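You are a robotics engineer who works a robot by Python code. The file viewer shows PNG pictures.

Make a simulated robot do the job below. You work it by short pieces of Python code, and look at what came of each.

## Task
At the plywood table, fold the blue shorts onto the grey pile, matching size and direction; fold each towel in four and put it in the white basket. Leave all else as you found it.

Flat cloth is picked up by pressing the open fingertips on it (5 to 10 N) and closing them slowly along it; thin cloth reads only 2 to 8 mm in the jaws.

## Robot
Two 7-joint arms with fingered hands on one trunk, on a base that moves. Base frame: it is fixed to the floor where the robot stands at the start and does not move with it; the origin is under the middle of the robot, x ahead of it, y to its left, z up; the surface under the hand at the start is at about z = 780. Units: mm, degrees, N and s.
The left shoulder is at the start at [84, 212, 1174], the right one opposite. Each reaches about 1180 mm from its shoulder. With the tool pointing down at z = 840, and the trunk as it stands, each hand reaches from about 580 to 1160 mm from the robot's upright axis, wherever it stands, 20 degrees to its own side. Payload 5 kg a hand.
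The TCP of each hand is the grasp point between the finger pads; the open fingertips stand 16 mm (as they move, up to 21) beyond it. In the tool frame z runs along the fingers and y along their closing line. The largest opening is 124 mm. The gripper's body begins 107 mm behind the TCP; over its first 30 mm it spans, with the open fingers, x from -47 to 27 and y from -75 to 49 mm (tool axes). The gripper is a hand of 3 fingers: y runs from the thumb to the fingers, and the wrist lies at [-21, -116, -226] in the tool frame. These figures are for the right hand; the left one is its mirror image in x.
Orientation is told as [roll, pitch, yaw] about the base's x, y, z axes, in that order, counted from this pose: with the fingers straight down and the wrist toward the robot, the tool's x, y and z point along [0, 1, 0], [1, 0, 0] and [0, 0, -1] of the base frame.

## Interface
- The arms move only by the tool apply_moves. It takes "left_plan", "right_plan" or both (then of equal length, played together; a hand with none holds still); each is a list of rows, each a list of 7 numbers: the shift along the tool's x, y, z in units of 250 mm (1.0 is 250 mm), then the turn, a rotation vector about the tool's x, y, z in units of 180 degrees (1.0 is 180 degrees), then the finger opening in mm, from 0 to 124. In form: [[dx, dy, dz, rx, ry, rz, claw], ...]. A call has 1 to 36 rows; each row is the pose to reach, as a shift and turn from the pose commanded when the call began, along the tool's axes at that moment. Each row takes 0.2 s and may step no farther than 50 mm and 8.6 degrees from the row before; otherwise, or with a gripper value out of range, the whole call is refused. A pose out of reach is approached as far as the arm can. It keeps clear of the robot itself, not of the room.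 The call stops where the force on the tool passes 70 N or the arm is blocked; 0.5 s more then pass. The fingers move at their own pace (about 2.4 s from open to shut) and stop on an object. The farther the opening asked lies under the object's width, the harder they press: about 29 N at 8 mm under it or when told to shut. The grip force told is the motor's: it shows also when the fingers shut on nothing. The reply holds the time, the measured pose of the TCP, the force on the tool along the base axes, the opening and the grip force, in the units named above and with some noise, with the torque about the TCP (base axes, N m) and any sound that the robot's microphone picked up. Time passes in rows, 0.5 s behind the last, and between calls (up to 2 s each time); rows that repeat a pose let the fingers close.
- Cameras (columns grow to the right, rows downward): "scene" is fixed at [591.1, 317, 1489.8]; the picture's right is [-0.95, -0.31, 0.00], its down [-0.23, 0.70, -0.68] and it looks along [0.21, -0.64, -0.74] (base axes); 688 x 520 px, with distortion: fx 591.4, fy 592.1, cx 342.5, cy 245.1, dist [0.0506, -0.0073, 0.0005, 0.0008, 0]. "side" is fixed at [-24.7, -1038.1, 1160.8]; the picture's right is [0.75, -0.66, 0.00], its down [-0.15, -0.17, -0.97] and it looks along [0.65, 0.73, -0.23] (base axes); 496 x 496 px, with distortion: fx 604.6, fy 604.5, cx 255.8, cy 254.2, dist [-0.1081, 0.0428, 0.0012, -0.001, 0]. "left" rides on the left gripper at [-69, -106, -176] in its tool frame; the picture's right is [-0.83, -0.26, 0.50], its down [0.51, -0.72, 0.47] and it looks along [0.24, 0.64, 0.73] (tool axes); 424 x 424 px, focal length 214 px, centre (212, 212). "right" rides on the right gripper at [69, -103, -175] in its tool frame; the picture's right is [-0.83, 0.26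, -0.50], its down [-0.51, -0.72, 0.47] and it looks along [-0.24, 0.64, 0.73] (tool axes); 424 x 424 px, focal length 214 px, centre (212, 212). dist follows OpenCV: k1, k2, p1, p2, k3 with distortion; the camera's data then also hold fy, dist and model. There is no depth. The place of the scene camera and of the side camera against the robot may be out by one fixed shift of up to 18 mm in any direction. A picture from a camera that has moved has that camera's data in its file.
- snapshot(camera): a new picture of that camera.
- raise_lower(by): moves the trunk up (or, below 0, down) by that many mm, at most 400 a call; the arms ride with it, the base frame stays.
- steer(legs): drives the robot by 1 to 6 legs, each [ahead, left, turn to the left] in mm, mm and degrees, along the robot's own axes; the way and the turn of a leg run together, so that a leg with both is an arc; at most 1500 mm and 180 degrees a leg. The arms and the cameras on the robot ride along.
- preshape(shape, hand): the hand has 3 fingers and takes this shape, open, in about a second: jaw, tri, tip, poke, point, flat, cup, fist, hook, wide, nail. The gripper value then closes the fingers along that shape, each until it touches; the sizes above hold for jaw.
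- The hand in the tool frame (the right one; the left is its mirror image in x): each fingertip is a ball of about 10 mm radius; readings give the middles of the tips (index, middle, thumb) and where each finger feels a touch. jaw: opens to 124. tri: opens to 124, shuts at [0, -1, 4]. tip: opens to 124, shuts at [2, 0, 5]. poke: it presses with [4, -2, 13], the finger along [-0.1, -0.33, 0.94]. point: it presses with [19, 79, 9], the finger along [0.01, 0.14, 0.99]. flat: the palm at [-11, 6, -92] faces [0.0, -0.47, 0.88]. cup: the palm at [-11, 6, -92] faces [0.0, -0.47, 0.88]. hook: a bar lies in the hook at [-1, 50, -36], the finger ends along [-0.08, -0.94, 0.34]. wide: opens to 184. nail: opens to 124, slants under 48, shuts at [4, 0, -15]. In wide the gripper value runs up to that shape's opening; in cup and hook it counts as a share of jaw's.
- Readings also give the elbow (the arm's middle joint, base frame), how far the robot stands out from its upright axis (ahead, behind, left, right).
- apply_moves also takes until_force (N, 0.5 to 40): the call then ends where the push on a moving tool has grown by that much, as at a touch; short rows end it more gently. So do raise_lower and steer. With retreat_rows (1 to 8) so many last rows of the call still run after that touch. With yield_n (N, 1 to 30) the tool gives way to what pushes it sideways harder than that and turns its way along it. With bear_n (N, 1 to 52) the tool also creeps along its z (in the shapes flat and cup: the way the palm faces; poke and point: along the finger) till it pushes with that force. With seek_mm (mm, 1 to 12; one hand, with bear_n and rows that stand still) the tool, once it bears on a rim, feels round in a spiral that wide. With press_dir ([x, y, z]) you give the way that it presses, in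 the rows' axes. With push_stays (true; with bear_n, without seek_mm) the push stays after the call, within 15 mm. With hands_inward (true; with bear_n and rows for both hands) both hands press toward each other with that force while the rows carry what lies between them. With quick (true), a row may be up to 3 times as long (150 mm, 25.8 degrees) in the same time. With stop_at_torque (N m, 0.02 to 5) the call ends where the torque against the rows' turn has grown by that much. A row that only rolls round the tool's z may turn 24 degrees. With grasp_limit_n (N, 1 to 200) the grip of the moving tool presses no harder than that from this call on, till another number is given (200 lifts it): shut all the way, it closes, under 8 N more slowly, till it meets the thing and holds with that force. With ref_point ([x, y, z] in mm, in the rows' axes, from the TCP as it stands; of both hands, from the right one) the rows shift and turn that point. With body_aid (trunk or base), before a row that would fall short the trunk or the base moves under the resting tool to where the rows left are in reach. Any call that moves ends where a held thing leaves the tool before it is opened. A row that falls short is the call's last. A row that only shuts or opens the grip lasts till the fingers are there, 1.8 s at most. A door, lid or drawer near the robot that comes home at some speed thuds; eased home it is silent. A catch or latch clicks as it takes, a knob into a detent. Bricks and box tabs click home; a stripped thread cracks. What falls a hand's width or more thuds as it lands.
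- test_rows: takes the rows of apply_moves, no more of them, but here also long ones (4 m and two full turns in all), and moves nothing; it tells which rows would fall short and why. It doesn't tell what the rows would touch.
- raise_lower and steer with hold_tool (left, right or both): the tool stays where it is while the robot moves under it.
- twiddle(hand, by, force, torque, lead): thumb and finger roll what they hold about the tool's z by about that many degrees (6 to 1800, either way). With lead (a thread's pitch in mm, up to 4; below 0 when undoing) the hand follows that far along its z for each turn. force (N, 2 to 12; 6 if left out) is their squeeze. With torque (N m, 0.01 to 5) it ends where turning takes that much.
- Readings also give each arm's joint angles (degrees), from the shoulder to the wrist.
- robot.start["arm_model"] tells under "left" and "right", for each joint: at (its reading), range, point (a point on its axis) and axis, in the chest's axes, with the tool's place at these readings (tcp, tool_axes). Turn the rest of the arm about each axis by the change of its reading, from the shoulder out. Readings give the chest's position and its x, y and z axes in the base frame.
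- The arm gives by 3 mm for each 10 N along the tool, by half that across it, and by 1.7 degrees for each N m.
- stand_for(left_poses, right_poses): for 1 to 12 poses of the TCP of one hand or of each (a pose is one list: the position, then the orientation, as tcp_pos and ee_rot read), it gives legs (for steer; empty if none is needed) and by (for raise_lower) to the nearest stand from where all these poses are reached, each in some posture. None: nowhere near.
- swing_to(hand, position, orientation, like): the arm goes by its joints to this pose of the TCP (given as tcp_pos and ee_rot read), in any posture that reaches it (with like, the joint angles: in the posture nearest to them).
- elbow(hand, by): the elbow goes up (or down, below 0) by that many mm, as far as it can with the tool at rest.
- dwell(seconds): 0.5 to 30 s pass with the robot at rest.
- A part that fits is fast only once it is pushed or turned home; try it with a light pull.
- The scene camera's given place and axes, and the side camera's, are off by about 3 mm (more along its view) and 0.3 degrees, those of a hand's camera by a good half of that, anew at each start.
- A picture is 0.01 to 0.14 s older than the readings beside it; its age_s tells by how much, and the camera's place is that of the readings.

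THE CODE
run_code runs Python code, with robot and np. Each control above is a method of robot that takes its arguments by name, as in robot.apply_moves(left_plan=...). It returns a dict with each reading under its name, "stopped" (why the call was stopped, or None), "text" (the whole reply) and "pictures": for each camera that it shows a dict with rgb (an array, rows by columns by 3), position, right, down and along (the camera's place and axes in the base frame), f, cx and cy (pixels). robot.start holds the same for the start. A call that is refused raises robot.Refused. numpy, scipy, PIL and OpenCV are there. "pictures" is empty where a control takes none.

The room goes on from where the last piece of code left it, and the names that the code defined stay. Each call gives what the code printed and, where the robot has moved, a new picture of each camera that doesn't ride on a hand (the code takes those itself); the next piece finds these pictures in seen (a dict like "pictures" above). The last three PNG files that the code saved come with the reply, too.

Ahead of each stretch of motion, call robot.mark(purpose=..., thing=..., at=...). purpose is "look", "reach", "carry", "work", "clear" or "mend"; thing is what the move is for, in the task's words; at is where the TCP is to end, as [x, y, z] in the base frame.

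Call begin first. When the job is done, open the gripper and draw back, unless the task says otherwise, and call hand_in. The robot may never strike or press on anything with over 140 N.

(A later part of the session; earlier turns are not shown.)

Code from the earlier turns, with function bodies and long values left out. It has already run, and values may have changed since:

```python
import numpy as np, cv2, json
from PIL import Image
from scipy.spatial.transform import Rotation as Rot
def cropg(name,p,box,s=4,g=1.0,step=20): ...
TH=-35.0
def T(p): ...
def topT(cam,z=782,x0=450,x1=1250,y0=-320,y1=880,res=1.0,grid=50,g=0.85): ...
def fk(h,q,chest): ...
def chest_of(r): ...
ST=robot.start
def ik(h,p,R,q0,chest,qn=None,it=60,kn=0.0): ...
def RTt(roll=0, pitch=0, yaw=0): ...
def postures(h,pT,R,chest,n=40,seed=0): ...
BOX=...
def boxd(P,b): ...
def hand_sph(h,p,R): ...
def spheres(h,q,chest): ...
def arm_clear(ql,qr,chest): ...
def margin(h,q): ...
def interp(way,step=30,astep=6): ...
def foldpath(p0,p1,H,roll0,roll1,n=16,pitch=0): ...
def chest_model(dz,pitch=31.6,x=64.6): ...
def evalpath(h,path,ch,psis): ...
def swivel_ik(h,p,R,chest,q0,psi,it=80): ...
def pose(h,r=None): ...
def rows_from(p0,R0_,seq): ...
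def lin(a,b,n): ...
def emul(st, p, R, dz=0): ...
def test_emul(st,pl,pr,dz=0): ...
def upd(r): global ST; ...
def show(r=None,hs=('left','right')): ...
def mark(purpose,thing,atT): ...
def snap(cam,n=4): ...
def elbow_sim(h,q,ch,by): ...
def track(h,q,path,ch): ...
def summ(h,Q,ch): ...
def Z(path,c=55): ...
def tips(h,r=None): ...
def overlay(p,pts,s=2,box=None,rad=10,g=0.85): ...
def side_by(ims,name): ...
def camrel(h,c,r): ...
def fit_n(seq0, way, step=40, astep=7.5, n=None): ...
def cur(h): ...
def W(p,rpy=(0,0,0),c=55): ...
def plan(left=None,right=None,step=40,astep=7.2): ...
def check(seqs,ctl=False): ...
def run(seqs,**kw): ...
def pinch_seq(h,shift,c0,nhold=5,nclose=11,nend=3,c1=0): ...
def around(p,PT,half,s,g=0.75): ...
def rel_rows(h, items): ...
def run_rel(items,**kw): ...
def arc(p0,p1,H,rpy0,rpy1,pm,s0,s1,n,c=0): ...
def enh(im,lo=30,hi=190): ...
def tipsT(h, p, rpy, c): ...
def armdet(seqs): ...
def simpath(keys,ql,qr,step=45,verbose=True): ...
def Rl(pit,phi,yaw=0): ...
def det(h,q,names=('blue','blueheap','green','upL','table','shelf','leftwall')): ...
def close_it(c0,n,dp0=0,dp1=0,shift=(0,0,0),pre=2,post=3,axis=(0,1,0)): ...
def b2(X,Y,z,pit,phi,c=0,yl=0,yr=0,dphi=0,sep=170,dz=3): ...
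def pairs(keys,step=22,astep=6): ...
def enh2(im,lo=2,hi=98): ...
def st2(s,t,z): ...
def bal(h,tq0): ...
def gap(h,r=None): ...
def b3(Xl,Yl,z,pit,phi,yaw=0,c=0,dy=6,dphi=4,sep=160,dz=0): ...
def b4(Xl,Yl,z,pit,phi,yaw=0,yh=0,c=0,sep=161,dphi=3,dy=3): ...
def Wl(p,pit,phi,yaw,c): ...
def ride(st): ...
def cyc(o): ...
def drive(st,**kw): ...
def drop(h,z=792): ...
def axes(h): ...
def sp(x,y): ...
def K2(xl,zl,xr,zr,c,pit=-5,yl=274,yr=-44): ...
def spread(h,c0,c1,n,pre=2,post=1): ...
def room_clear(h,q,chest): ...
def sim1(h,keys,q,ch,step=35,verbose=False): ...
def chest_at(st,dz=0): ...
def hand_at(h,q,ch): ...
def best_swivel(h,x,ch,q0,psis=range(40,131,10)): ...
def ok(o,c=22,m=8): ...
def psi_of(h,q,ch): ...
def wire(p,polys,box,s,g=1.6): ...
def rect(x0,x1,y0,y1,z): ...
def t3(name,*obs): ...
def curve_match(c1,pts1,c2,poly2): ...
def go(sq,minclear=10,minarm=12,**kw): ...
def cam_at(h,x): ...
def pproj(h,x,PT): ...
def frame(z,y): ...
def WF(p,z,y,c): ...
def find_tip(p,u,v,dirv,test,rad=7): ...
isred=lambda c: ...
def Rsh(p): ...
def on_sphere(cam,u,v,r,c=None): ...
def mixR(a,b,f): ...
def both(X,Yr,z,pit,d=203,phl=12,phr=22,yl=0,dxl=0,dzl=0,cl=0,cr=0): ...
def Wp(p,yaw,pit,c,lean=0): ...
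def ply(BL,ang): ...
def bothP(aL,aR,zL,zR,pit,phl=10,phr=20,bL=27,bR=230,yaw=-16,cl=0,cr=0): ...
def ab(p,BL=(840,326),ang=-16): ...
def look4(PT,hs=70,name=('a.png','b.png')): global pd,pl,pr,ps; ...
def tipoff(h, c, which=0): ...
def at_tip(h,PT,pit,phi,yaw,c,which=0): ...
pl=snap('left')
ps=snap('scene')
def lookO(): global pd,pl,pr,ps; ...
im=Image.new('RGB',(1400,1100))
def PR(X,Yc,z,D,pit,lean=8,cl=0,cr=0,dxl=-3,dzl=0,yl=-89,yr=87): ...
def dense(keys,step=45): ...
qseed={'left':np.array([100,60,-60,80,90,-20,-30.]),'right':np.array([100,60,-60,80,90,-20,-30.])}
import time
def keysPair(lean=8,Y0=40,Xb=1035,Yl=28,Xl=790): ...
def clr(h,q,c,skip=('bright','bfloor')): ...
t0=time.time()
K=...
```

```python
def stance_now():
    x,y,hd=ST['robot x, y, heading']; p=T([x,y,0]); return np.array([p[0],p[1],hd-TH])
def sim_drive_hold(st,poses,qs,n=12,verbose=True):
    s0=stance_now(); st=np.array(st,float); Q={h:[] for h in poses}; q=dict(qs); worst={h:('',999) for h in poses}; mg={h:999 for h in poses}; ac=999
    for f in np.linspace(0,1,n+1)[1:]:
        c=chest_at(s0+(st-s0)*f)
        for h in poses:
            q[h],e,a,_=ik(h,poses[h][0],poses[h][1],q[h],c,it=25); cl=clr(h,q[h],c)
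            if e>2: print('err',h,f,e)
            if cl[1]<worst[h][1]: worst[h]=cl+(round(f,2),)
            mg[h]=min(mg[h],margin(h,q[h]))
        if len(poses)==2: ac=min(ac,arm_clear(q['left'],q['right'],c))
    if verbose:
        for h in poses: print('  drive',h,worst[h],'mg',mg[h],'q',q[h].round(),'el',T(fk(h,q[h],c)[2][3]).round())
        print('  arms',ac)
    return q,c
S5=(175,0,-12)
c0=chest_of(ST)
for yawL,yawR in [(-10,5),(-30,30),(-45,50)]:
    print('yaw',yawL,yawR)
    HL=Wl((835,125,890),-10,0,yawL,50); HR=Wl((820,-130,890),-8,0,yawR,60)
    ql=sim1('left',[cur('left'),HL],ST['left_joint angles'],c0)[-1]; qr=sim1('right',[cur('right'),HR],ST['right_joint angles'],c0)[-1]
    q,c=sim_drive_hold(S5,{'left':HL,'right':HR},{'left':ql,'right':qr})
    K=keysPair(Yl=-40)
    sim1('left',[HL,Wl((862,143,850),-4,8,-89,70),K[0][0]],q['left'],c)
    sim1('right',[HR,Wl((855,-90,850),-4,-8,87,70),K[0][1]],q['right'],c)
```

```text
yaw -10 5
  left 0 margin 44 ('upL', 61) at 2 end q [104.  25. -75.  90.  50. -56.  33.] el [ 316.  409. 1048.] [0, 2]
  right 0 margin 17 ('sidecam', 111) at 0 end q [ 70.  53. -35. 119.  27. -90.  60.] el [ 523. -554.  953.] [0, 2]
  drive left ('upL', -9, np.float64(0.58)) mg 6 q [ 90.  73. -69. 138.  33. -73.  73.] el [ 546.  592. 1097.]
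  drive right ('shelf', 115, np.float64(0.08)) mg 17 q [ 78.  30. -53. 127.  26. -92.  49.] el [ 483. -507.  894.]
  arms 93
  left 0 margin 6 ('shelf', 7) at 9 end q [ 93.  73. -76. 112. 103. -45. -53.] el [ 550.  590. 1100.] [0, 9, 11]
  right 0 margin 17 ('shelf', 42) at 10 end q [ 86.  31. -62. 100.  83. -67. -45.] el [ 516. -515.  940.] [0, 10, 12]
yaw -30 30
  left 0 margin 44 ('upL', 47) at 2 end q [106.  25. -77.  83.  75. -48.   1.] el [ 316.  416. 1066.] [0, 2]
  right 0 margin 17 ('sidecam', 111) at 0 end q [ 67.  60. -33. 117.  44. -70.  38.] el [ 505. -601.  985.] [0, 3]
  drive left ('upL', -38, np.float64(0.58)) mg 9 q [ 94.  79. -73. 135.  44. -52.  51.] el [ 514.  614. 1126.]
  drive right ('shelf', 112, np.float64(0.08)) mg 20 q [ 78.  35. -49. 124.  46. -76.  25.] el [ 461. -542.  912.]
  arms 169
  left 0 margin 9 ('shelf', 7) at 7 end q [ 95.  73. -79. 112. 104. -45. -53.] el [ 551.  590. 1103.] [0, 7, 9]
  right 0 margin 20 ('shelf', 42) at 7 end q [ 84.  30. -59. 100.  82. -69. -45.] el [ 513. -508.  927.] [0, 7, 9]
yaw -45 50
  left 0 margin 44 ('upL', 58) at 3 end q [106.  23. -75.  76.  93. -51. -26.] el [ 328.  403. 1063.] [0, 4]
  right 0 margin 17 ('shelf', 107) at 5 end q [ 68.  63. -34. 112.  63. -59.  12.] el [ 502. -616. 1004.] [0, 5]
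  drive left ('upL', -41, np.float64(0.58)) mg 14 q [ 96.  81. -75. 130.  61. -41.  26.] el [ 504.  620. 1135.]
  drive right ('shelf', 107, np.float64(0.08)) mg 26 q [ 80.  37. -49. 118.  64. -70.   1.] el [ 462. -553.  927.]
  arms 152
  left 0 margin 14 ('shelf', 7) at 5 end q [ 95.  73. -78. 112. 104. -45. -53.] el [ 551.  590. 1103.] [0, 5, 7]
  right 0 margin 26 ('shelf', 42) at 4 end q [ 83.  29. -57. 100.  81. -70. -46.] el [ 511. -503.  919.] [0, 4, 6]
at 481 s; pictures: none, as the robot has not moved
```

```python
def sim_ride(st,qs,n=12):
    s0=stance_now(); st=np.array(st,float); worst={h:('',999) for h in qs}
    for f in np.linspace(0,1,n+1):
        c=chest_at(s0+(st-s0)*f)
        for h in qs:
            cl=clr(h,qs[h],c)
            if cl[1]<worst[h][1]: worst[h]=cl+(round(f,2),)
    P={h:fk(h,qs[h],c) for h in qs}
    print('  ride',worst,[T(P[h][0]).round() for h in qs])
    return c,{h:(P[h][0],P[h][1],40) for h in qs}
q0={h:np.array(ST[h+'_joint angles']) for h in ('left','right')}
for st in [(175,0,-12),(175,-50,-8),(175,-30,-8)]:
    print('=== ',st)
    print(' hold from now'); q,c=sim_drive_hold(st,{'left':cur('left'),'right':cur('right')},q0)
    ql=elbow_sim('left',q0['left'],c0,-90)
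    print(' hold, elbow lowered'); q,c=sim_drive_hold(st,{'left':cur('left'),'right':cur('right')},{'left':ql,'right':q0['right']})
    print(' retract and ride')
    HL=Wl((740,130,890),-10,0,-10,50); HR=Wl((740,-100,900),-8,0,40,60)
    ql=sim1('left',[cur('left'),HL],q0['left'],c0)[-1]; qr=sim1('right',[cur('right'),HR],q0['right'],c0)[-1]
    c,Ps=sim_ride(st,{'left':ql,'right':qr})
    K=keysPair(Yl=-40,lean=10)
    sim1('left',[Ps['left'],Wl((825,143,845),-4,10,-89,70),K[0][0]],ql,c)
    sim1('right',[Ps['right'],Wl((825,-90,845),-4,-10,87,70),K[0][1]],qr,c)
```

```text
===  (175, 0, -12)
 hold from now
  drive left ('upL', 32, np.float64(0.58)) mg 7 q [ 83.  67. -63. 137.  26. -70.  78.] el [ 570.  565. 1052.]
  drive right ('sidecam', 125, np.float64(0.08)) mg 12 q [ 72.  43. -43. 132.  39. -82.  48.] el [ 398. -583.  913.]
  arms 162
 hold, elbow lowered
  drive left ('blueheap', 11, np.float64(0.67)) mg 7 q [ 59.  57. -34. 137.  25. -77.  62.] el [537. 533. 939.]
  drive right ('sidecam', 125, np.float64(0.08)) mg 12 q [ 72.  43. -43. 132.  39. -82.  48.] el [ 398. -583.  913.]
  arms 162
 retract and ride
  left 0 margin 38 ('upL', 31) at 3 end q [101.  34. -74. 106.  47. -60.  40.] el [ 253.  457. 1038.] [0, 3]
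  right 0 margin 17 ('sidecam', 111) at 0 end q [ 66.  62. -33. 126.  48. -69.  36.] el [ 497. -612.  990.] [0, 4]
  ride {'left': ('shelf', 5, np.float64(1.0)), 'right': ('shelf', 132, np.float64(0.25))} [array([ 927., -221.,  890.]), array([ 788., -403.,  900.])]
  left 0 margin 24 ('shelf', 5) at 0 end q [ 95.  74. -79. 113. 102. -43. -53.] el [ 547.  593. 1106.] [0, 10, 12]
  right 0 margin 18 ('shelf', 70) at 11 end q [ 83.  30. -58. 102.  79. -68. -46.] el [ 507. -508.  921.] [0, 10, 12]
===  (175, -50, -8)
 hold from now
  drive left ('upL', 30, np.float64(0.67)) mg 8 q [ 83.  68. -63. 136.  28. -65.  74.] el [ 521.  549. 1060.]
  drive right ('sidecam', 123, np.float64(0.08)) mg 9 q [ 71.  42. -44. 135.  35. -86.  53.] el [ 441. -609.  905.]
  arms 162
 hold, elbow lowered
  drive left ('blueheap', 20, np.float64(0.75)) mg 8 q [ 59.  58. -34. 136.  29. -72.  59.] el [493. 517. 951.]
  drive right ('sidecam', 123, np.float64(0.08)) mg 9 q [ 71.  42. -44. 135.  35. -86.  53.] el [ 441. -609.  905.]
  arms 162
 retract and ride
  left 0 margin 38 ('upL', 31) at 3 end q [101.  34. -74. 106.  47. -60.  40.] el [ 253.  457. 1038.] [0, 3]
  right 0 margin 17 ('sidecam', 111) at 0 end q [ 66.  62. -33. 126.  48. -69.  36.] el [ 497. -612.  990.] [0, 4]
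  ride {'left': ('shelf', 0, np.float64(1.0)), 'right': ('sidecam', 124, np.float64(0.42))} [array([ 941., -218.,  890.]), array([ 814., -410.,  900.])]
  left 0 margin 26 ('shelf', 0) at 0 end q [ 95.  72. -78. 110. 106. -46. -60.] el [ 515.  562. 1101.] [0, 10, 12]
  right 0 margin 18 ('shelf', 70) at 10 end q [ 82.  30. -58. 104.  76. -67. -40.] el [ 537. -537.  919.] [0, 9, 11]
===  (175, -30, -8)
 hold from now
  drive left ('upL', 33, np.float64(0.67)) mg 9 q [ 84.  65. -64. 135.  28. -67.  74.] el [ 538.  555. 1048.]
  drive right ('sidecam', 123, np.float64(0.08)) mg 9 q [ 70.  44. -42. 135.  36. -84.  52.] el [ 426. -604.  913.]
  arms 162
 hold, elbow lowered
  drive left ('blueheap', 13, np.float64(0.75)) mg 9 q [ 61.  55. -35. 135.  27. -75.  59.] el [508. 519. 936.]
  drive right ('sidecam', 123, np.float64(0.08)) mg 9 q [ 70.  44. -42. 135.  36. -84.  52.] el [ 426. -604.  913.]
  arms 162
 retract and ride
  left 0 margin 38 ('upL', 31) at 3 end q [101.  34. -74. 106.  47. -60.  40.] el [ 253.  457. 1038.] [0, 3]
  right 0 margin 17 ('sidecam', 111) at 0 end q [ 66.  62. -33. 126.  48. -69.  36.] el [ 497. -612.  990.] [0, 4]
  ride {'left': ('shelf', 0, np.float64(1.0)), 'right': ('shelf', 130, np.float64(0.25))} [array([ 941., -198.,  890.]), array([ 814., -390.,  900.])]
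  left 0 margin 26 ('shelf', 0) at 0 end q [ 95.  71. -78. 110. 104. -46. -57.] el [ 526.  575. 1096.] [0, 10, 12]
  right 0 margin 18 ('shelf', 70) at 10 end q [ 82.  32. -57. 104.  77. -67. -42.] el [ 528. -529.  921.] [0, 9, 11]
at 481 s; pictures: none, as the robot has not moved
```

```python
S5=(175,-15,-11)
for mid in [(70,-110,8),(60,-125,2),(80,-120,3),(90,-130,5),(110,-120,5)]:
    q,c=sim_drive_hold(mid,{'left':cur('left'),'right':cur('right')},q0,verbose=False)
    s0=np.array(mid,float); w=999; qq=dict(q)
    Ws=[]
    for a,b,qq0 in ((stance_now(),s0,q0),(s0,np.array(S5,float),q)):
        qq=dict(qq0)
        for f in np.linspace(0,1,9)[1:]:
            c=chest_at(a+(b-a)*f)
            for h in qq: qq[h]=ik(h,cur(h)[0],cur(h)[1],qq[h],c,it=25)[0]
            Ws.append((clr('left',qq['left'],c)[1],min(margin(h,qq[h]) for h in qq)))
    print(mid,[w[0] for w in Ws],min(w[1] for w in Ws),T(fk('left',q['left'],chest_at(mid))[2][3]).round())
```

```text
(70, -110, 8) [87, 79, 72, 65, 59, 54, 49, 46, 38, 31, 28, 31, 38, 44, 51, 63] 7 [ 401.  470. 1019.]
(60, -125, 2) [86, 78, 70, 62, 54, 46, 39, 31, 30, 24, 21, 24, 32, 43, 51, 63] 7 [ 396.  467. 1037.]
(80, -120, 3) [86, 77, 68, 60, 53, 46, 39, 33, 30, 24, 23, 28, 36, 45, 52, 63] 7 [ 406.  476. 1034.]
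(90, -130, 5) [86, 78, 70, 62, 55, 48, 41, 35, 33, 27, 25, 28, 36, 45, 52, 63] 7 [ 402.  472. 1031.]
(110, -120, 5) [85, 76, 67, 59, 52, 47, 42, 36, 30, 27, 28, 33, 41, 47, 53, 63] 7 [ 417.  485. 1029.]
at 481 s; pictures: none, as the robot has not moved
```

```python
mid=stance_now()+(np.array(S5)-stance_now())*0.42
q,c=sim_drive_hold(mid,{'left':cur('left'),'right':cur('right')},q0)
mark('reach','red and orange towels',(862,143,800))
r=drive(mid,hold_tool='both')
```

```text
drive left ('upL', 45, np.float64(1.0)) mg 32 q [ 94.  42. -68. 112.  38. -58.  54.] el [ 411.  477. 1012.]
  drive right ('sidecam', 117, np.float64(0.08)) mg 13 q [ 65.  55. -33. 131.  36. -82.  59.] el [ 446. -635.  952.]
  arms 162
t 484.5 stopped None base [8.2, -123.0, -25.1] chest [71.1, -152.6, 1185.5]
  left T [850.   63.3 889.6] rpy [ -7.7 -14.6  -9.7] F [ 0.4 -0.2  0.7] w 19.2 g 0.1 el [ 410.  479. 1017.] q [ 95.  42. -69. 112.  38. -58.  54.] ('upL', 41)
  right T [ 786.1 -201.9  904.1] rpy [ 7.7 -8.2  5.1] F [ 0.4 -0.1 -0.3] w 54.0 g 0.1 el [ 450. -631.  951.] q [ 65.  55. -34. 130.  36. -82.  59.] ('shelf', 139)
stance T [ 77.3 -96.1   0. ] 9.899999999999999
at 485 s; pictures: scene, side
```

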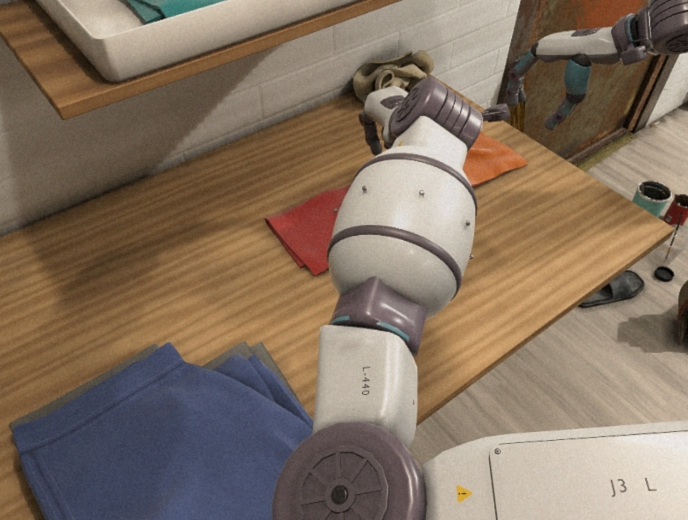

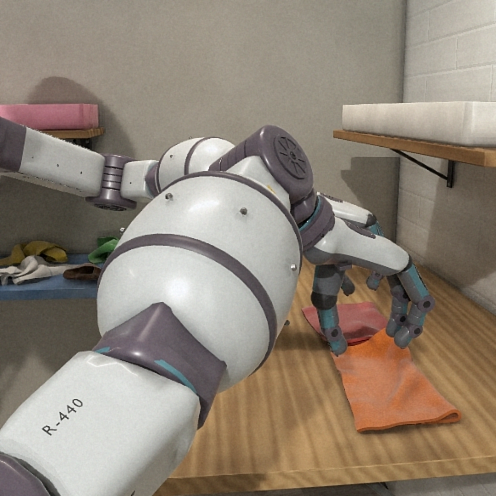

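```python
q0={h:np.array(ST[h+'_joint angles']) for h in ('left','right')}
q,c=sim_drive_hold(S5,{'left':cur('left'),'right':cur('right')},q0)
assert clr('left',q['left'],c)[1]>20
r=drive(S5,hold_tool='both')
print(r['text'][:600])
```

```text
drive left ('upL', 29, np.float64(0.25)) mg 7 q [ 84.  67. -64. 137.  27. -68.  77.] el [ 558.  564. 1057.]
  drive right ('shelf', 139, np.float64(0.08)) mg 11 q [ 72.  43. -43. 133.  37. -83.  50.] el [ 414. -589.  910.]
  arms 160
t 488.4 stopped None base [137.4, -109.3, -45.8] chest [180.7, -160.4, 1185.9]
  left T [846.9  63.1 889.4] rpy [ -7.7 -14.4  -9.6] F [0.7 0.4 0.8] w 19.2 g 0.0 el [ 555.  563. 1055.] q [ 84.  67. -64. 137.  27. -69.  76.] ('upL', 60)
  right T [ 783.6 -201.9  903.8] rpy [ 7.6 -8.2  5.3] F [ 0.4 -0.4  0. ] w 54.0 g 0.1 el [ 410. -588.  910.] q [ 71.  43. -43. 133.  37. -83.  50.] ('shelf', 141)
stance T [175.2 -10.7   0. ] -10.799999999999997
t: 488.4
left_tcp_pos: [729.9, -434.1, 889.4]
left_ee_rot: [-7.7, -14.4, -44.6]
left_contact_force: [0.8, -0.1, 0.8]
left_wrist_torque: [0.11, 0.16, -0.1]
left_grip_width: 19.2
left_grasp_force: 0.0
left_shape: jaw
left_fingertips: [[-9.2, 19.1, 5.3], [16.3, 20.0, 4.8], [1.0, -20.1, 3.7]]
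left_joint angles: [83.7, 67.0, -63.8, 136.6, 27.3, -68.8, 76.3]
left_elbow: [777.0, 142.9, 1054.9]
right_tcp_pos: [526.1, -614.8, 903.8]
right_ee_rot: [7.6, -8.2, -29.7]
right_contact_force: [0.1, -0.5, 0.0]
right_wrist_torque: [0.07, -0.01, 0.06]
right_grip_width: 54.0
right_grasp_force: 0.1
right_shape: ja
at 488 s; pictures: scene, side
```

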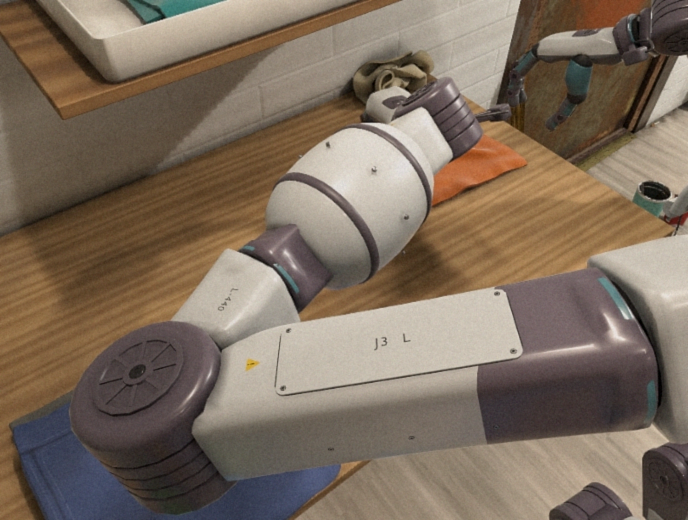

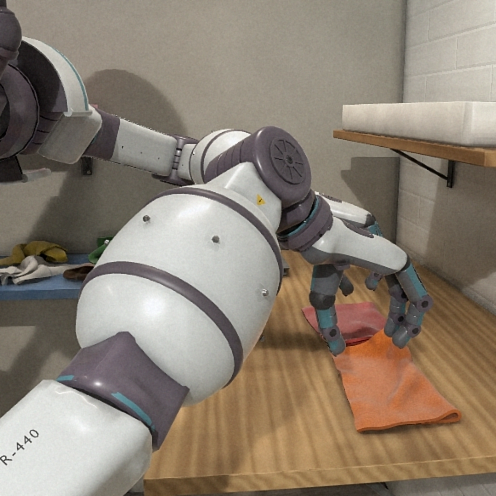

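```python
ch=chest_of(ST); lean=10
HL=Wl((832,143,838),-4,lean,-89,72); HR=Wl((828,-90,840),-4,-lean,87,72)
ML=Wl((815,110,865),-8,3,-50,50); MR=Wl((805,-150,875),-6,-3,46,60)
sq=pairs([(ML,MR),(HL,HR)],35,7.5); check(sq)
qh={h:track(h,ST[h+'_joint angles'],sq[h],ch)[0][-1] for h in sq}
K=keysPair(Yl=-40,lean=lean)
for hi,h,bys in ((0,'left',(0,30,50,70,90)),(1,'right',(0,60,100,150,200))):
    for by in bys:
        q=elbow_sim(h,qh[h],ch,by) if by else qh[h]
        s,idx=dense([(HL,HR)[hi]]+[k[hi] for k in K],45)
        Q,e=track(h,q,s,ch); cls=[clr(h,x,ch) for x in Q]
        print(h,by,'err',round(e),'mg',min(margin(h,x) for x in Q),[ (cls[j][0][:3],min(c[1] for c in cls[a:j+1])) for a,j in zip([0]+idx[:-1],idx)])
```

```text
left 12 err 0 margin 8 ('upL', 10) at 6 end q [ 92.  76. -72. 118. 101. -47. -50.] el [ 516.  599. 1111.]
right 12 err 0 margin 12 ('shelf', 71) at 11 end q [ 85.  33. -58. 108.  80. -68. -39.] el [ 514. -536.  943.]
arms 100
left 0 err 0 mg 16 [('upL', 22), ('upL', 22), ('she', 39), ('upL', 23), ('upL', 23), ('upL', 43), ('upL', 83), ('bfr', 79), ('bfr', 20), ('bfr', 20), ('bfr', 20)]
left 30 err 0 mg 16 [('upL', 27), ('upL', 27), ('she', 45), ('upL', 27), ('upL', 27), ('upL', 45), ('upL', 69), ('bfr', 98), ('bfr', 40), ('bfr', 40), ('bfr', 40)]
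left 50 err 0 mg 16 [('upL', 30), ('she', 30), ('she', 49), ('upL', 30), ('upL', 30), ('upL', 46), ('upL', 64), ('bac', 102), ('bfr', 53), ('bfr', 53), ('bfr', 53)]
left 70 err 0 mg 15 [('upL', 34), ('she', 34), ('she', 49), ('upL', 34), ('upL', 34), ('upL', 47), ('upL', 63), ('bac', 102), ('bfr', 65), ('bfr', 65), ('bfr', 65)]
left 90 err 0 mg 8 [('upL', 39), ('she', 39), ('she', 49), ('upL', 37), ('upL', 37), ('upL', 49), ('upL', 64), ('bac', 102), ('bfr', 75), ('she', 68), ('bfr', 68)]
right 0 err 0 mg 28 [('she', 71), ('she', 71), ('she', 64), ('she', 64), ('she', 71), ('bfr', 91), ('bfr', 114), ('bac', 106), ('bfr', 81), ('she', 68), ('bfr', 68)]
right 60 err 0 mg 28 [('she', 71), ('she', 71), ('she', 64), ('she', 64), ('she', 71), ('bfr', 91), ('bfr', 114), ('bac', 106), ('bfr', 90), ('she', 68), ('bfr', 68)]
right 100 err 0 mg 28 [('she', 71), ('she', 71), ('she', 64), ('she', 64), ('she', 71), ('bfr', 91), ('bfr', 114), ('bac', 106), ('bfr', 90), ('she', 68), ('bfr', 68)]
right 150 err 0 mg 28 [('she', 71), ('she', 71), ('she', 64), ('she', 64), ('she', 71), ('bfr', 91), ('bfr', 114), ('bac', 106), ('bfr', 90), ('she', 68), ('bfr', 68)]
right 200 err 0 mg 28 [('she', 71), ('she', 71), ('she', 64), ('she', 64), ('she', 71), ('bfr', 91), ('bfr', 114), ('bac', 106), ('bfr', 90), ('she', 68), ('bfr', 68)]
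at 488 s; pictures: none, as the robot has not moved
```

```python
ql0=np.array(ST['left_joint angles'])
for by0 in (0,60,100):
  q1=elbow_sim('left',ql0,ch,by0) if by0 else ql0
  print('pre-raise',by0,clr('left',q1,ch),q1.round())
  for ML,HL in [(Wl((850,60,860),-8,0,-60,50),Wl((850,143,828),-4,10,-89,72)),(Wl((845,80,855),-6,3,-65,55),Wl((848,143,828),-4,8,-89,72)),(Wl((850,70,850),-4,0,-55,55),Wl((855,143,822),-2,8,-89,72))]:
    s,idx=dense([cur('left'),ML,HL,Wl((862,143,800),-3,8,-89,72)],30)
    Q,e=track('left',q1,s,ch); print('   ',round(e),min(margin('left',x) for x in Q),[clr('left',x,ch)[0][:1]+str(clr('left',x,ch)[1]) for x in Q],T(fk('left',Q[-1],ch)[2][3]).round())
```

```text
pre-raise 0 ('upL', 60) [ 84.  67. -64. 137.  27. -69.  76.]
    0 7 ['u61', 'u49', 'u45', 'u49', 's54', 'u42', 'u31', 'u38', 's43'] [ 542.  581. 1094.]
    0 7 ['u61', 'u48', 'u41', 'u40', 'u43', 'u50', 'u40', 's32', 's36', 's43'] [ 542.  581. 1094.]
    0 7 ['u61', 'u51', 'u49', 'u52', 's57', 's46', 's36', 's28', 's35', 's43'] [ 542.  581. 1092.]
pre-raise 60 ('upL', 67) [104.  69. -87. 137.  27. -65.  84.]
    0 7 ['u67', 'u56', 'u52', 'u56', 's54', 's44', 's36', 's38', 's43'] [ 556.  579. 1142.]
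    0 7 ['u67', 'u55', 'u48', 'u47', 'u50', 's54', 's41', 's32', 's36', 's43'] [ 556.  579. 1141.]
    0 7 ['u67', 'u58', 'u56', 'u60', 's57', 's46', 's36', 's28', 's35', 's43'] [ 555.  579. 1139.]
pre-raise 100 ('upL', 74) [ 118.   69. -102.  137.   26.  -63.   90.]
    0 7 ['u74', 'u63', 'u59', 'u64', 's54', 's44', 's36', 's38', 's43'] [ 568.  573. 1180.]
    0 7 ['u74', 'u61', 'u54', 'u53', 'u58', 's54', 's41', 's32', 's36', 's43'] [ 567.  573. 1179.]
    0 7 ['u74', 'u65', 'u63', 'u67', 's57', 's46', 's36', 's28', 's35', 's43'] [ 566.  574. 1175.]
at 488 s; pictures: none, as the robot has not moved
```

```python
mark('reach','red and orange towels',(850,143,828))
r=upd(robot.elbow(hand='left',by=55)); show(r,('left',))
ML=Wl((850,60,860),-8,0,-60,50); HL=Wl((852,143,830),-3,9,-89,72)
MR=Wl((822,-165,870),-6,-3,58,62); HR=Wl((850,-90,834),-3,-9,87,72)
sq=pairs([(ML,MR),(HL,HR)],35,7.5)
r=go(sq,minclear=25,minarm=20)
pr=snap('right'); pl=snap('left'); ps=snap('scene'); pd=snap('side')
im=Image.new('RGB',(1400,1100))
im.paste(topT(pl,790,740,990,-260,340,0.45,50),(0,0)); im.paste(topT(pr,790,740,990,-260,340,0.45,50),(0,555))
im.save('a.png')
im=Image.new('RGB',(1696,848)); im.paste(cropg(None,pl,(0,0,424,424),2,0.8,0),(0,0)); im.paste(cropg(None,pr,(0,0,424,424),2,0.8,0),(848,0)); im.save('b.png')
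print(T(tips('left')),T(tips('right')))
```

```text
t 489.7 stopped None base [137.4, -109.2, -45.8] chest [180.6, -160.1, 1185.6]
  left T [846.8  63.5 889.4] rpy [ -7.6 -14.6  -9.6] F [1.  0.2 1.1] w 19.2 g 0.2 el [ 570.  566. 1114.] q [103.  69. -86. 137.  26. -65.  84.] ('upL', 66)
left 11 err 0 margin 9 ('shelf', 29) at 10 end q [114.  74. -97. 114. 107. -43. -53.] el [ 543.  588. 1148.]
right 11 err 0 margin 13 ('shelf', 52) at 10 end q [ 86.  31. -58. 104.  80. -70. -41.] el [ 527. -521.  942.]
arms 98
t 492.9 stopped None base [137.5, -109.2, -45.8] chest [180.8, -160.0, 1185.7]
  left T [851.3 143.9 830.1] rpy [  8.8  -3.1 -89.1] F [-0.5 -1.   0. ] w 69.9 g 0.2 el [ 541.  589. 1144.] q [112.  74. -94. 114. 107. -43. -53.] ('shelf', 28)
  right T [849.7 -89.3 834.8] rpy [-8.9 -3.1 87. ] F [-0.2 -0.6  0. ] w 70.7 g 0.0 el [ 526. -517.  937.] q [ 85.  30. -57. 104.  80. -71. -41.] ('shelf', 51)
  extra {"left joints allow a turn about the tool's z of": [160.0, -180.0], "right joints allow a turn about the tool's z of": [160.0, -160.0]}
[[843.1  98.  825.5]
 [868.3  98.8 829.9]
 [851.4 190.6 823.7]] [[ 844.5  -43.6  830.1]
 [ 868.8  -46.   834.8]
 [ 847.8 -135.7  828.8]]
at 493 s; pictures: scene, side, a.png, b.png
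```

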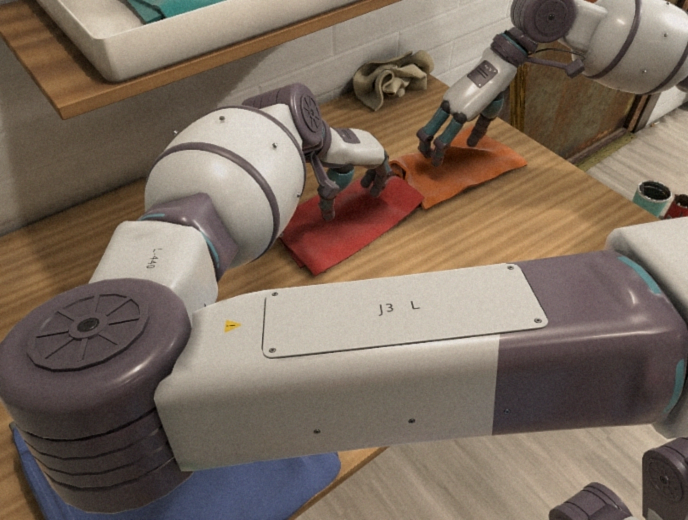

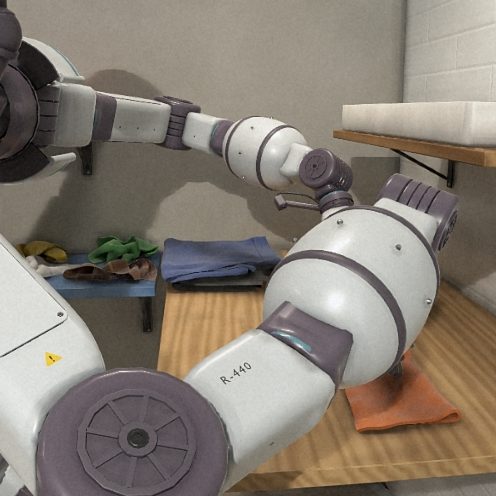

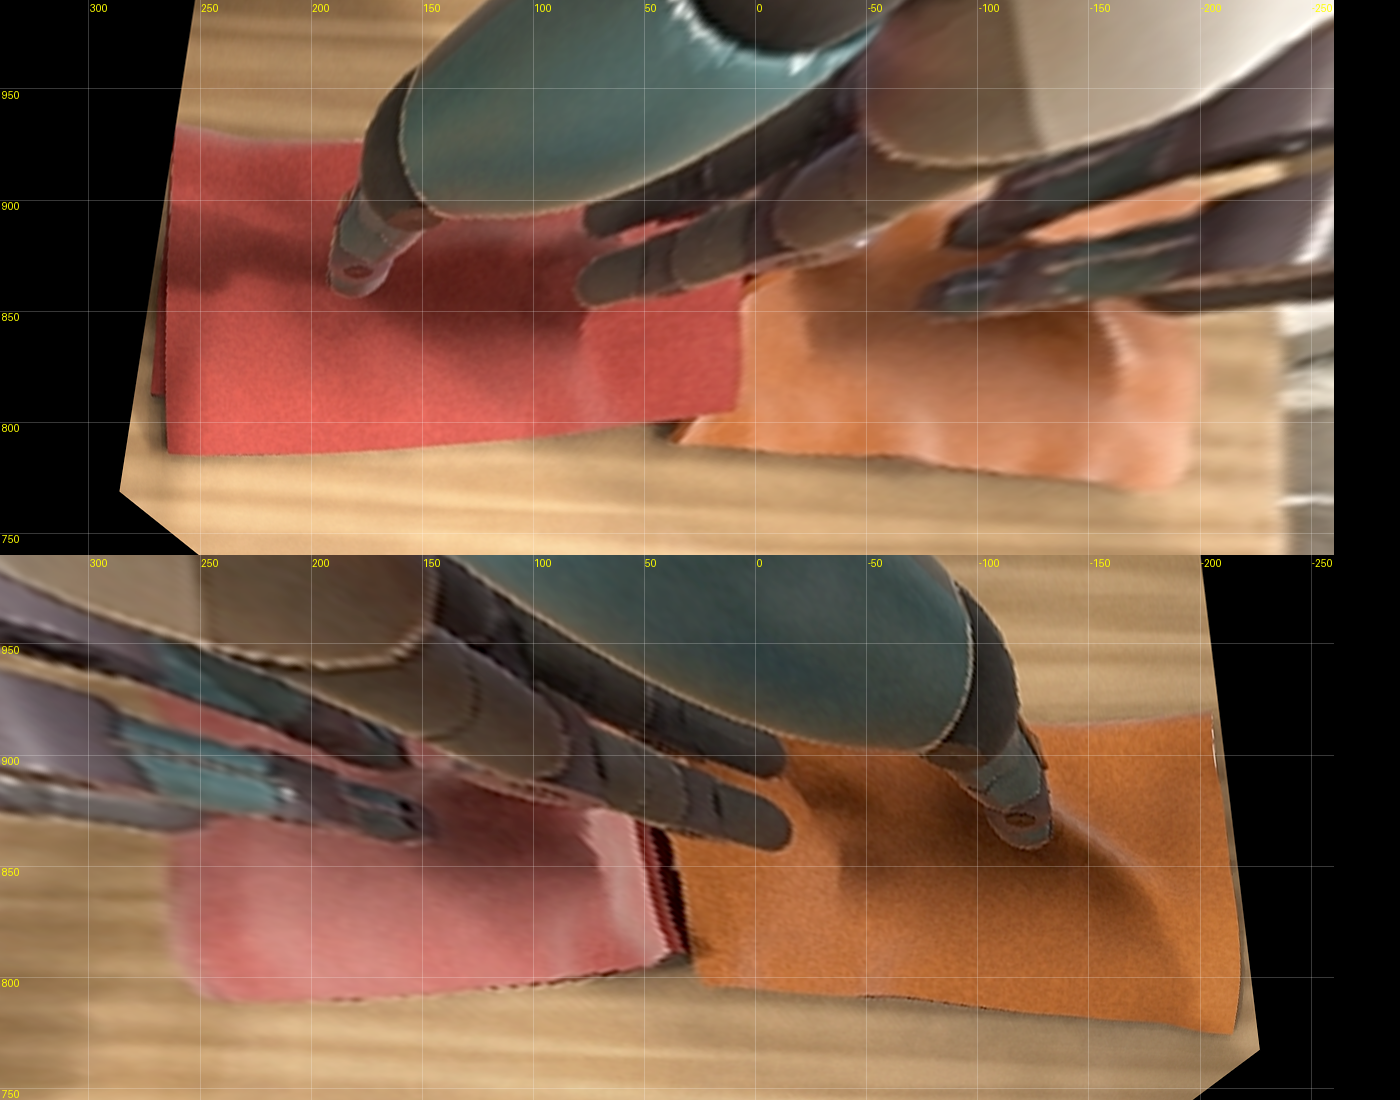

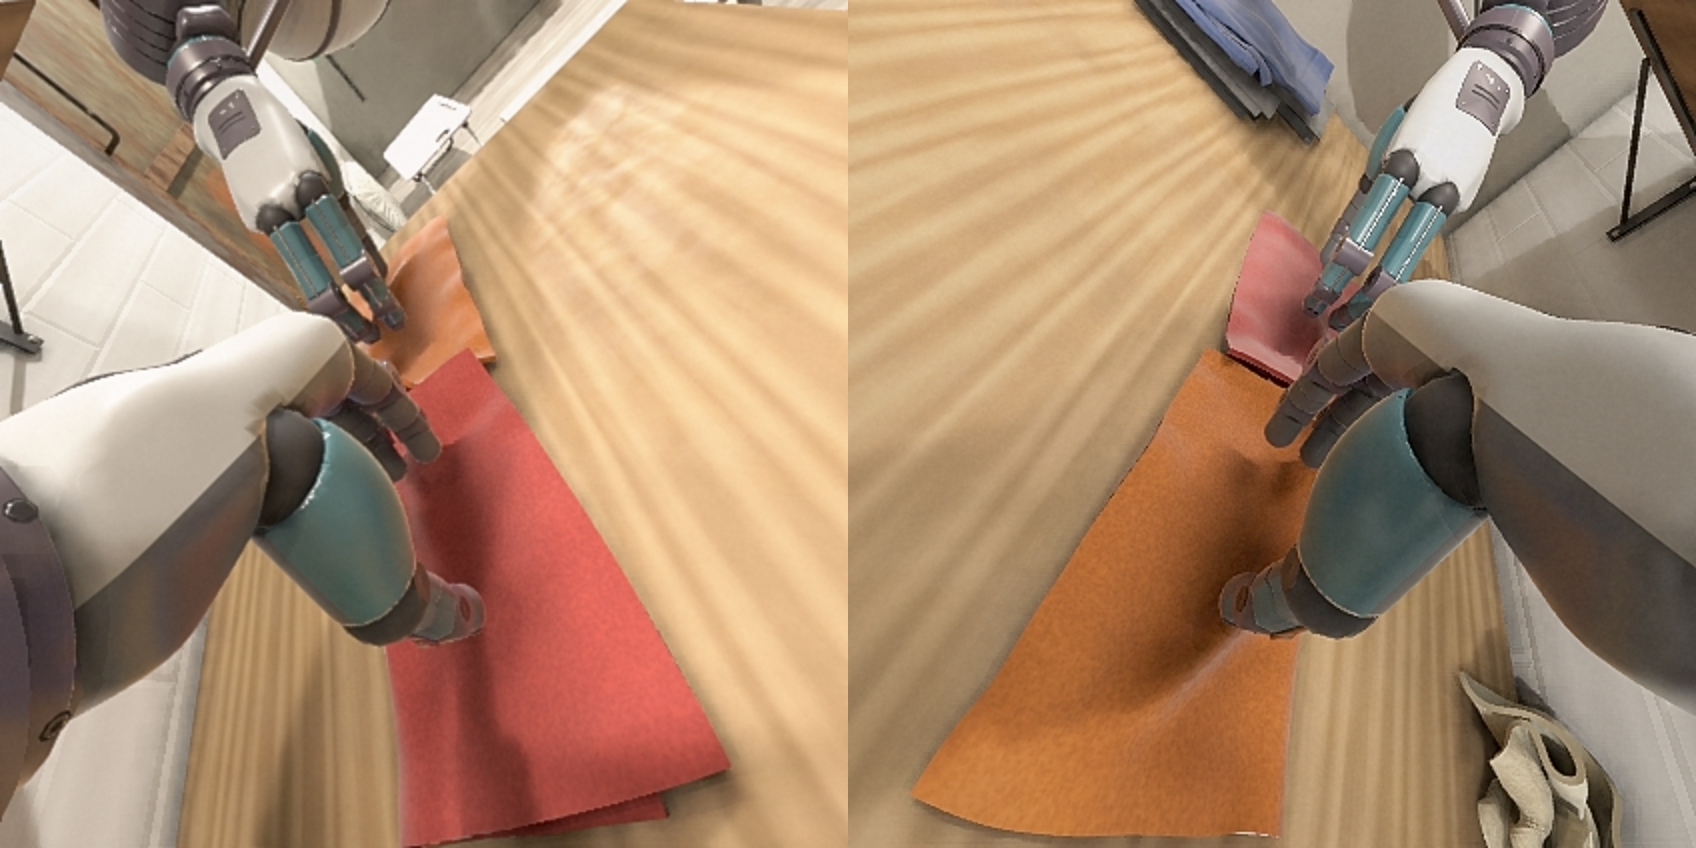

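```python
ps=snap('scene'); show()
print(T(tips('left')),T(tips('right')))
```

```text
t 492.9 stopped None base [137.5, -109.2, -45.8] chest [180.8, -160.0, 1185.7]
  left T [851.3 143.9 830.1] rpy [  8.8  -3.1 -89.1] F [-0.5 -1.   0. ] w 69.9 g 0.2 el [ 541.  589. 1144.] q [112.  74. -94. 114. 107. -43. -53.] ('shelf', 28)
  right T [849.7 -89.3 834.8] rpy [-8.9 -3.1 87. ] F [-0.2 -0.6  0. ] w 70.7 g 0.0 el [ 526. -517.  937.] q [ 85.  30. -57. 104.  80. -71. -41.] ('shelf', 51)
  extra {"left joints allow a turn about the tool's z of": [160.0, -180.0], "right joints allow a turn about the tool's z of": [160.0, -160.0]}
[[843.1  98.  825.5]
 [868.3  98.8 829.9]
 [851.4 190.6 823.7]] [[ 844.5  -43.6  830.1]
 [ 868.8  -46.   834.8]
 [ 847.8 -135.7  828.8]]
at 493 s; pictures: none, as the robot has not moved
```

```python
mark('reach','red and orange towels',(862,144,803))
sq=pairs([(Wl((862,144,808),-1.5,7,-89,72),Wl((852,-92,810),-1.5,-7,87,72))],10,4)
r=go(sq,minclear=20,minarm=20)
tq0={h:T(ST[h+'_wrist_torque']) for h in ('left','right')}
dn=(pose('right')[1].T@np.array([0,0,-1.])).tolist()
r=run_rel({h:[([0,0,0],[0,0,0],72)]*7 for h in ('left','right')},bear_n=10)
for h in tq0: bal(h,tq0[h])
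print(T(tips('left')),T(tips('right')))
print(r['text'][-700:])
pr=snap('right'); pl=snap('left')
im=Image.new('RGB',(1696,848)); im.paste(cropg(None,pl,(0,0,424,424),2,0.8,0),(0,0)); im.paste(cropg(None,pr,(0,0,424,424),2,0.8,0),(848,0)); im.save('b.png')
```

```text
left 3 err 0 margin 31 ('shelf', 29) at 0 end q [111.  72. -95. 111. 107. -44. -53.] el [ 558.  578. 1137.]
right 3 err 0 margin 41 ('shelf', 52) at 0 end q [ 85.  30. -58. 101.  80. -72. -42.] el [ 527. -511.  932.]
arms 98
t 494.4 stopped None base [137.4, -109.2, -45.8] chest [180.7, -160.1, 1185.8]
  left T [862.6 143.8 808.1] rpy [  7.3  -1.4 -89.1] F [-0.6 -1.  -0.2] w 69.9 g 0.0 el [ 559.  577. 1141.] q [112.  72. -97. 111. 107. -44. -54.] ('shelf', 30)
  right T [852.7 -92.7 809.3] rpy [-7.1 -1.5 87. ] F [ 0.3 -0.5  0.5] w 70.7 g 0.1 el [ 528. -513.  935.] q [ 85.  30. -59. 101.  80. -71. -42.] ('shelf', 56)
  extra {"left joints allow a turn about the tool's z of": [160.0, -180.0], "right joints allow a turn about the tool's z of": [160.0, -150.0]}
t 496.0 stopped None base [137.4, -109.2, -45.8] chest [179.2, -158.9, 1185.9]
  left T [863.8 142.8 797.8] rpy [  7.5  -1.3 -89.1] F [-2.  -0.3  9.2] w 71.8 g 0.1 el [ 562.  575. 1137.] q [111.  71. -97. 110. 107. -43. -54.] ('shelf', 39)
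  right T [853.1 -92.5 801.3] rpy [-7.2 -1.2 86.9] F [-1.2 -0.4  9.2] w 71.8 g 0.1 el [ 527. -511.  932.] q [ 85.  30. -59. 101.  80. -71. -42.] ('shelf', 60)
  extra {'left_mean force': [-1.11, -0.04, 4.44], 'right_mean force': [-0.59, -0.1, 5.3], "left joints allow a turn about the tool's z of": [160.0, -180.0], "right joints allow a turn about the tool's z of": [130.0, -150.0]}
   tq [ 16.9 -10.2   4. ] tips [[-9.9, 45.5, 5.6], [16.5, 46.6, 3.8], [0.2, -47.0, 3.9]]
   tq [-8.4  1.5  5. ] tips [[7.9, 46.5, 4.8], [-15.7, 46.5, 4.8], [0.0, -46.7, 3.5]]
left centre of pressure along closing line, mm (neg=thumb): -4.3 F 9.2
right centre of pressure along closing line, mm (neg=thumb): -20.7 F 9.2
[[855.5  97.  792. ]
 [881.4  96.4 797.2]
 [863.8 189.7 792.9]] [[ 848.4  -45.6  796.5]
 [ 871.8  -46.9  799.5]
 [ 851.1 -139.1  796.9]]
orce: [-0.59, -0.1, 5.3]
right_wrist_torque: [-0.06, 0.06, 0.05]
right_grip_width: 71.8
right_grasp_force: 0.1
right_shape: jaw
right_fingertips: [[7.9, 46.5, 4.8], [-15.7, 46.5, 4.8], [0.0, -46.7, 3.5]]
right_joint angles: [84.8, 29.6, -59.4, 100.7, 79.6, -70.6, -42.4]
right_elbow: [138.9, -720.9, 932.0]
left joints allow a turn about the tool's z of: [160.0, -180.0]
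right joints allow a turn about the tool's z of: [130.0, -150.0]
trunk travel left (down, up): [-369.0, 194.0]
robot x, y, heading: [137.4, -109.2, -45.8]
stands out: [750.0, 280.0, 740.0, 510.0]
chest position: [179.2, -158.9, 1185.9]
chest axes: [[0.5942, -0.6122, -0.5216], [0.7178, 0.6963, 0.0004], [0.3629, -0.3746, 0.8532]]
at 496 s; pictures: scene, side, b.png
```

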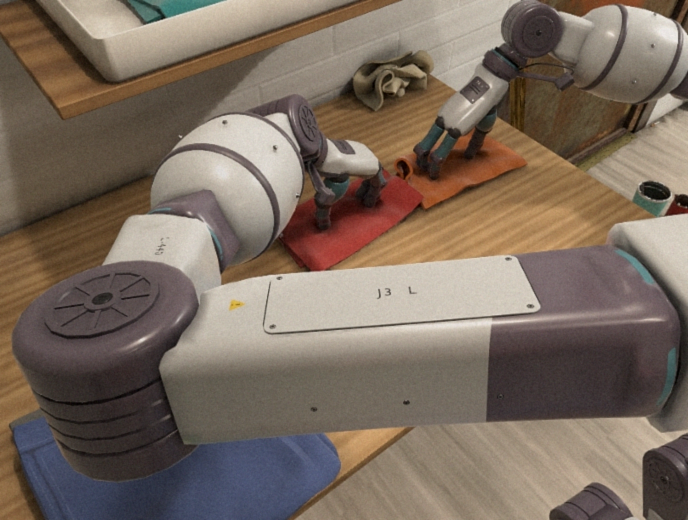

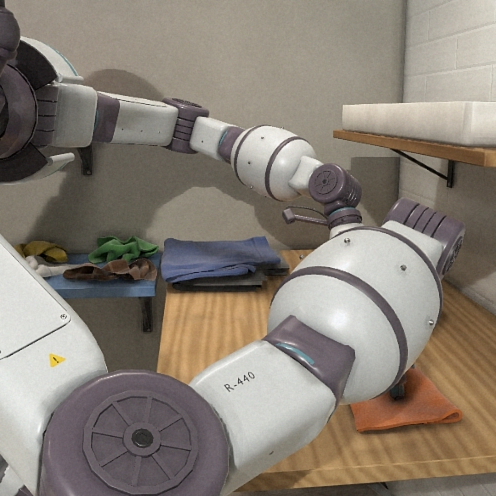

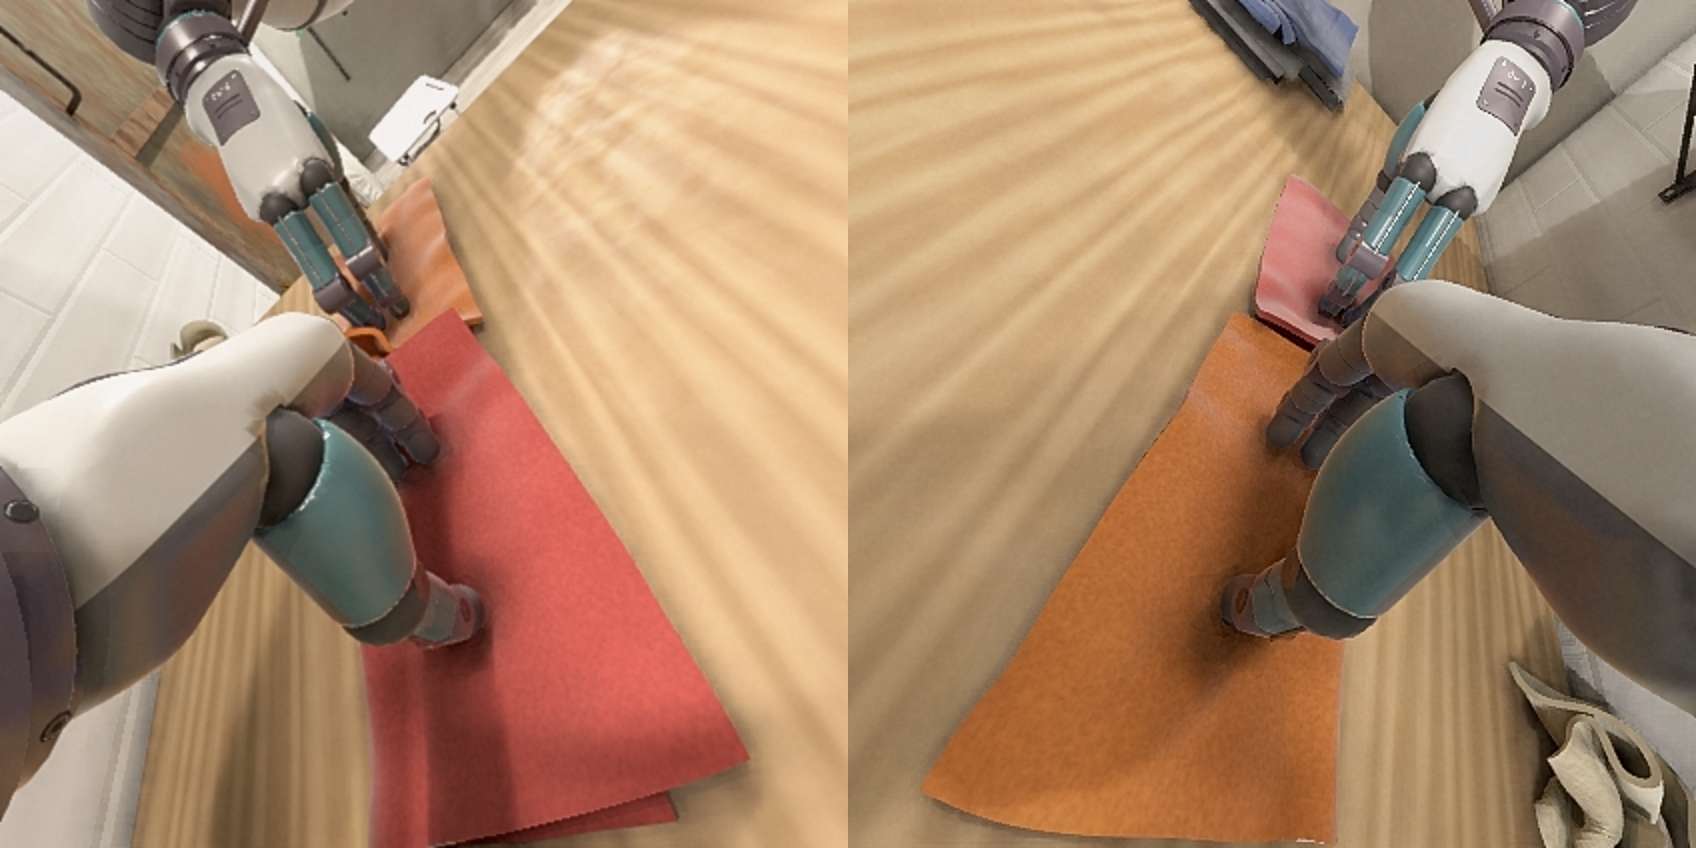

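```python
mark('reach','red and orange towels',(863,111,800))
itL=close_it(72,15,0,0,shift=(0.5,-33,0),pre=1,post=4,axis=(1,0.02,0))
itR=close_it(72,15,0.7,0.7,shift=(1.7,33,0),pre=1,post=4,axis=(-1,0.05,0))
r=run_rel({'left':itL,'right':itR},bear_n=10)
print('gaps',gap('left'),gap('right'))
def look2():
    global pr,pl,ps,pd
    pr=snap('right'); pl=snap('left'); ps=snap('scene'); pd=snap('side')
    im=Image.new('RGB',(1696,848)); im.paste(cropg(None,pl,(0,0,424,424),2,0.8,0),(0,0)); im.paste(cropg(None,pr,(0,0,424,424),2,0.8,0),(848,0)); im.save('b.png')
look2()
cropg('a.png',ps,(260,90,560,290),5,0.8,0)
```

```text
t 500.2 stopped None base [137.5, -109.2, -45.8] chest [179.5, -159.1, 1185.9]
  left T [865.5 110.2 797.2] rpy [  7.3  -1.5 -88.9] F [-0.5  2.1 10.5] w 14.4 g 29.0 el [ 582.  560. 1132.] q [111.  68. -96. 110. 104. -42. -49.] ('shelf', 39)
  right T [855.3 -59.8 801. ] rpy [-7.1 -0.9 86.8] F [ 1.8 -3.  10.2] w 13.7 g 29.2 el [ 543. -489.  928.] q [ 85.  26. -60. 100.  77. -71. -40.] ('shelf', 46)
  extra {'left_mean force': [0.89, 2.09, 10.32], 'right_mean force': [-1.25, -3.34, 10.95], "left joints allow a turn about the tool's z of": [160.0, -180.0], "right joints allow a turn about the tool's z of": [160.0, -160.0]}
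   tq [  4.5 -15.2  11. ] tips [[-8.7, 15.4, 3.9], [15.5, 16.9, 3.9], [-1.7, -9.9, 1.7]]
   tq [12.   7.2  4. ] tips [[9.0, 14.6, 4.2], [-15.8, 14.4, 3.1], [-0.3, -10.4, 0.4]]
gaps [25.3 26.8] [25.  24.8]
at 500 s; pictures: scene, side, b.png, a.png
```

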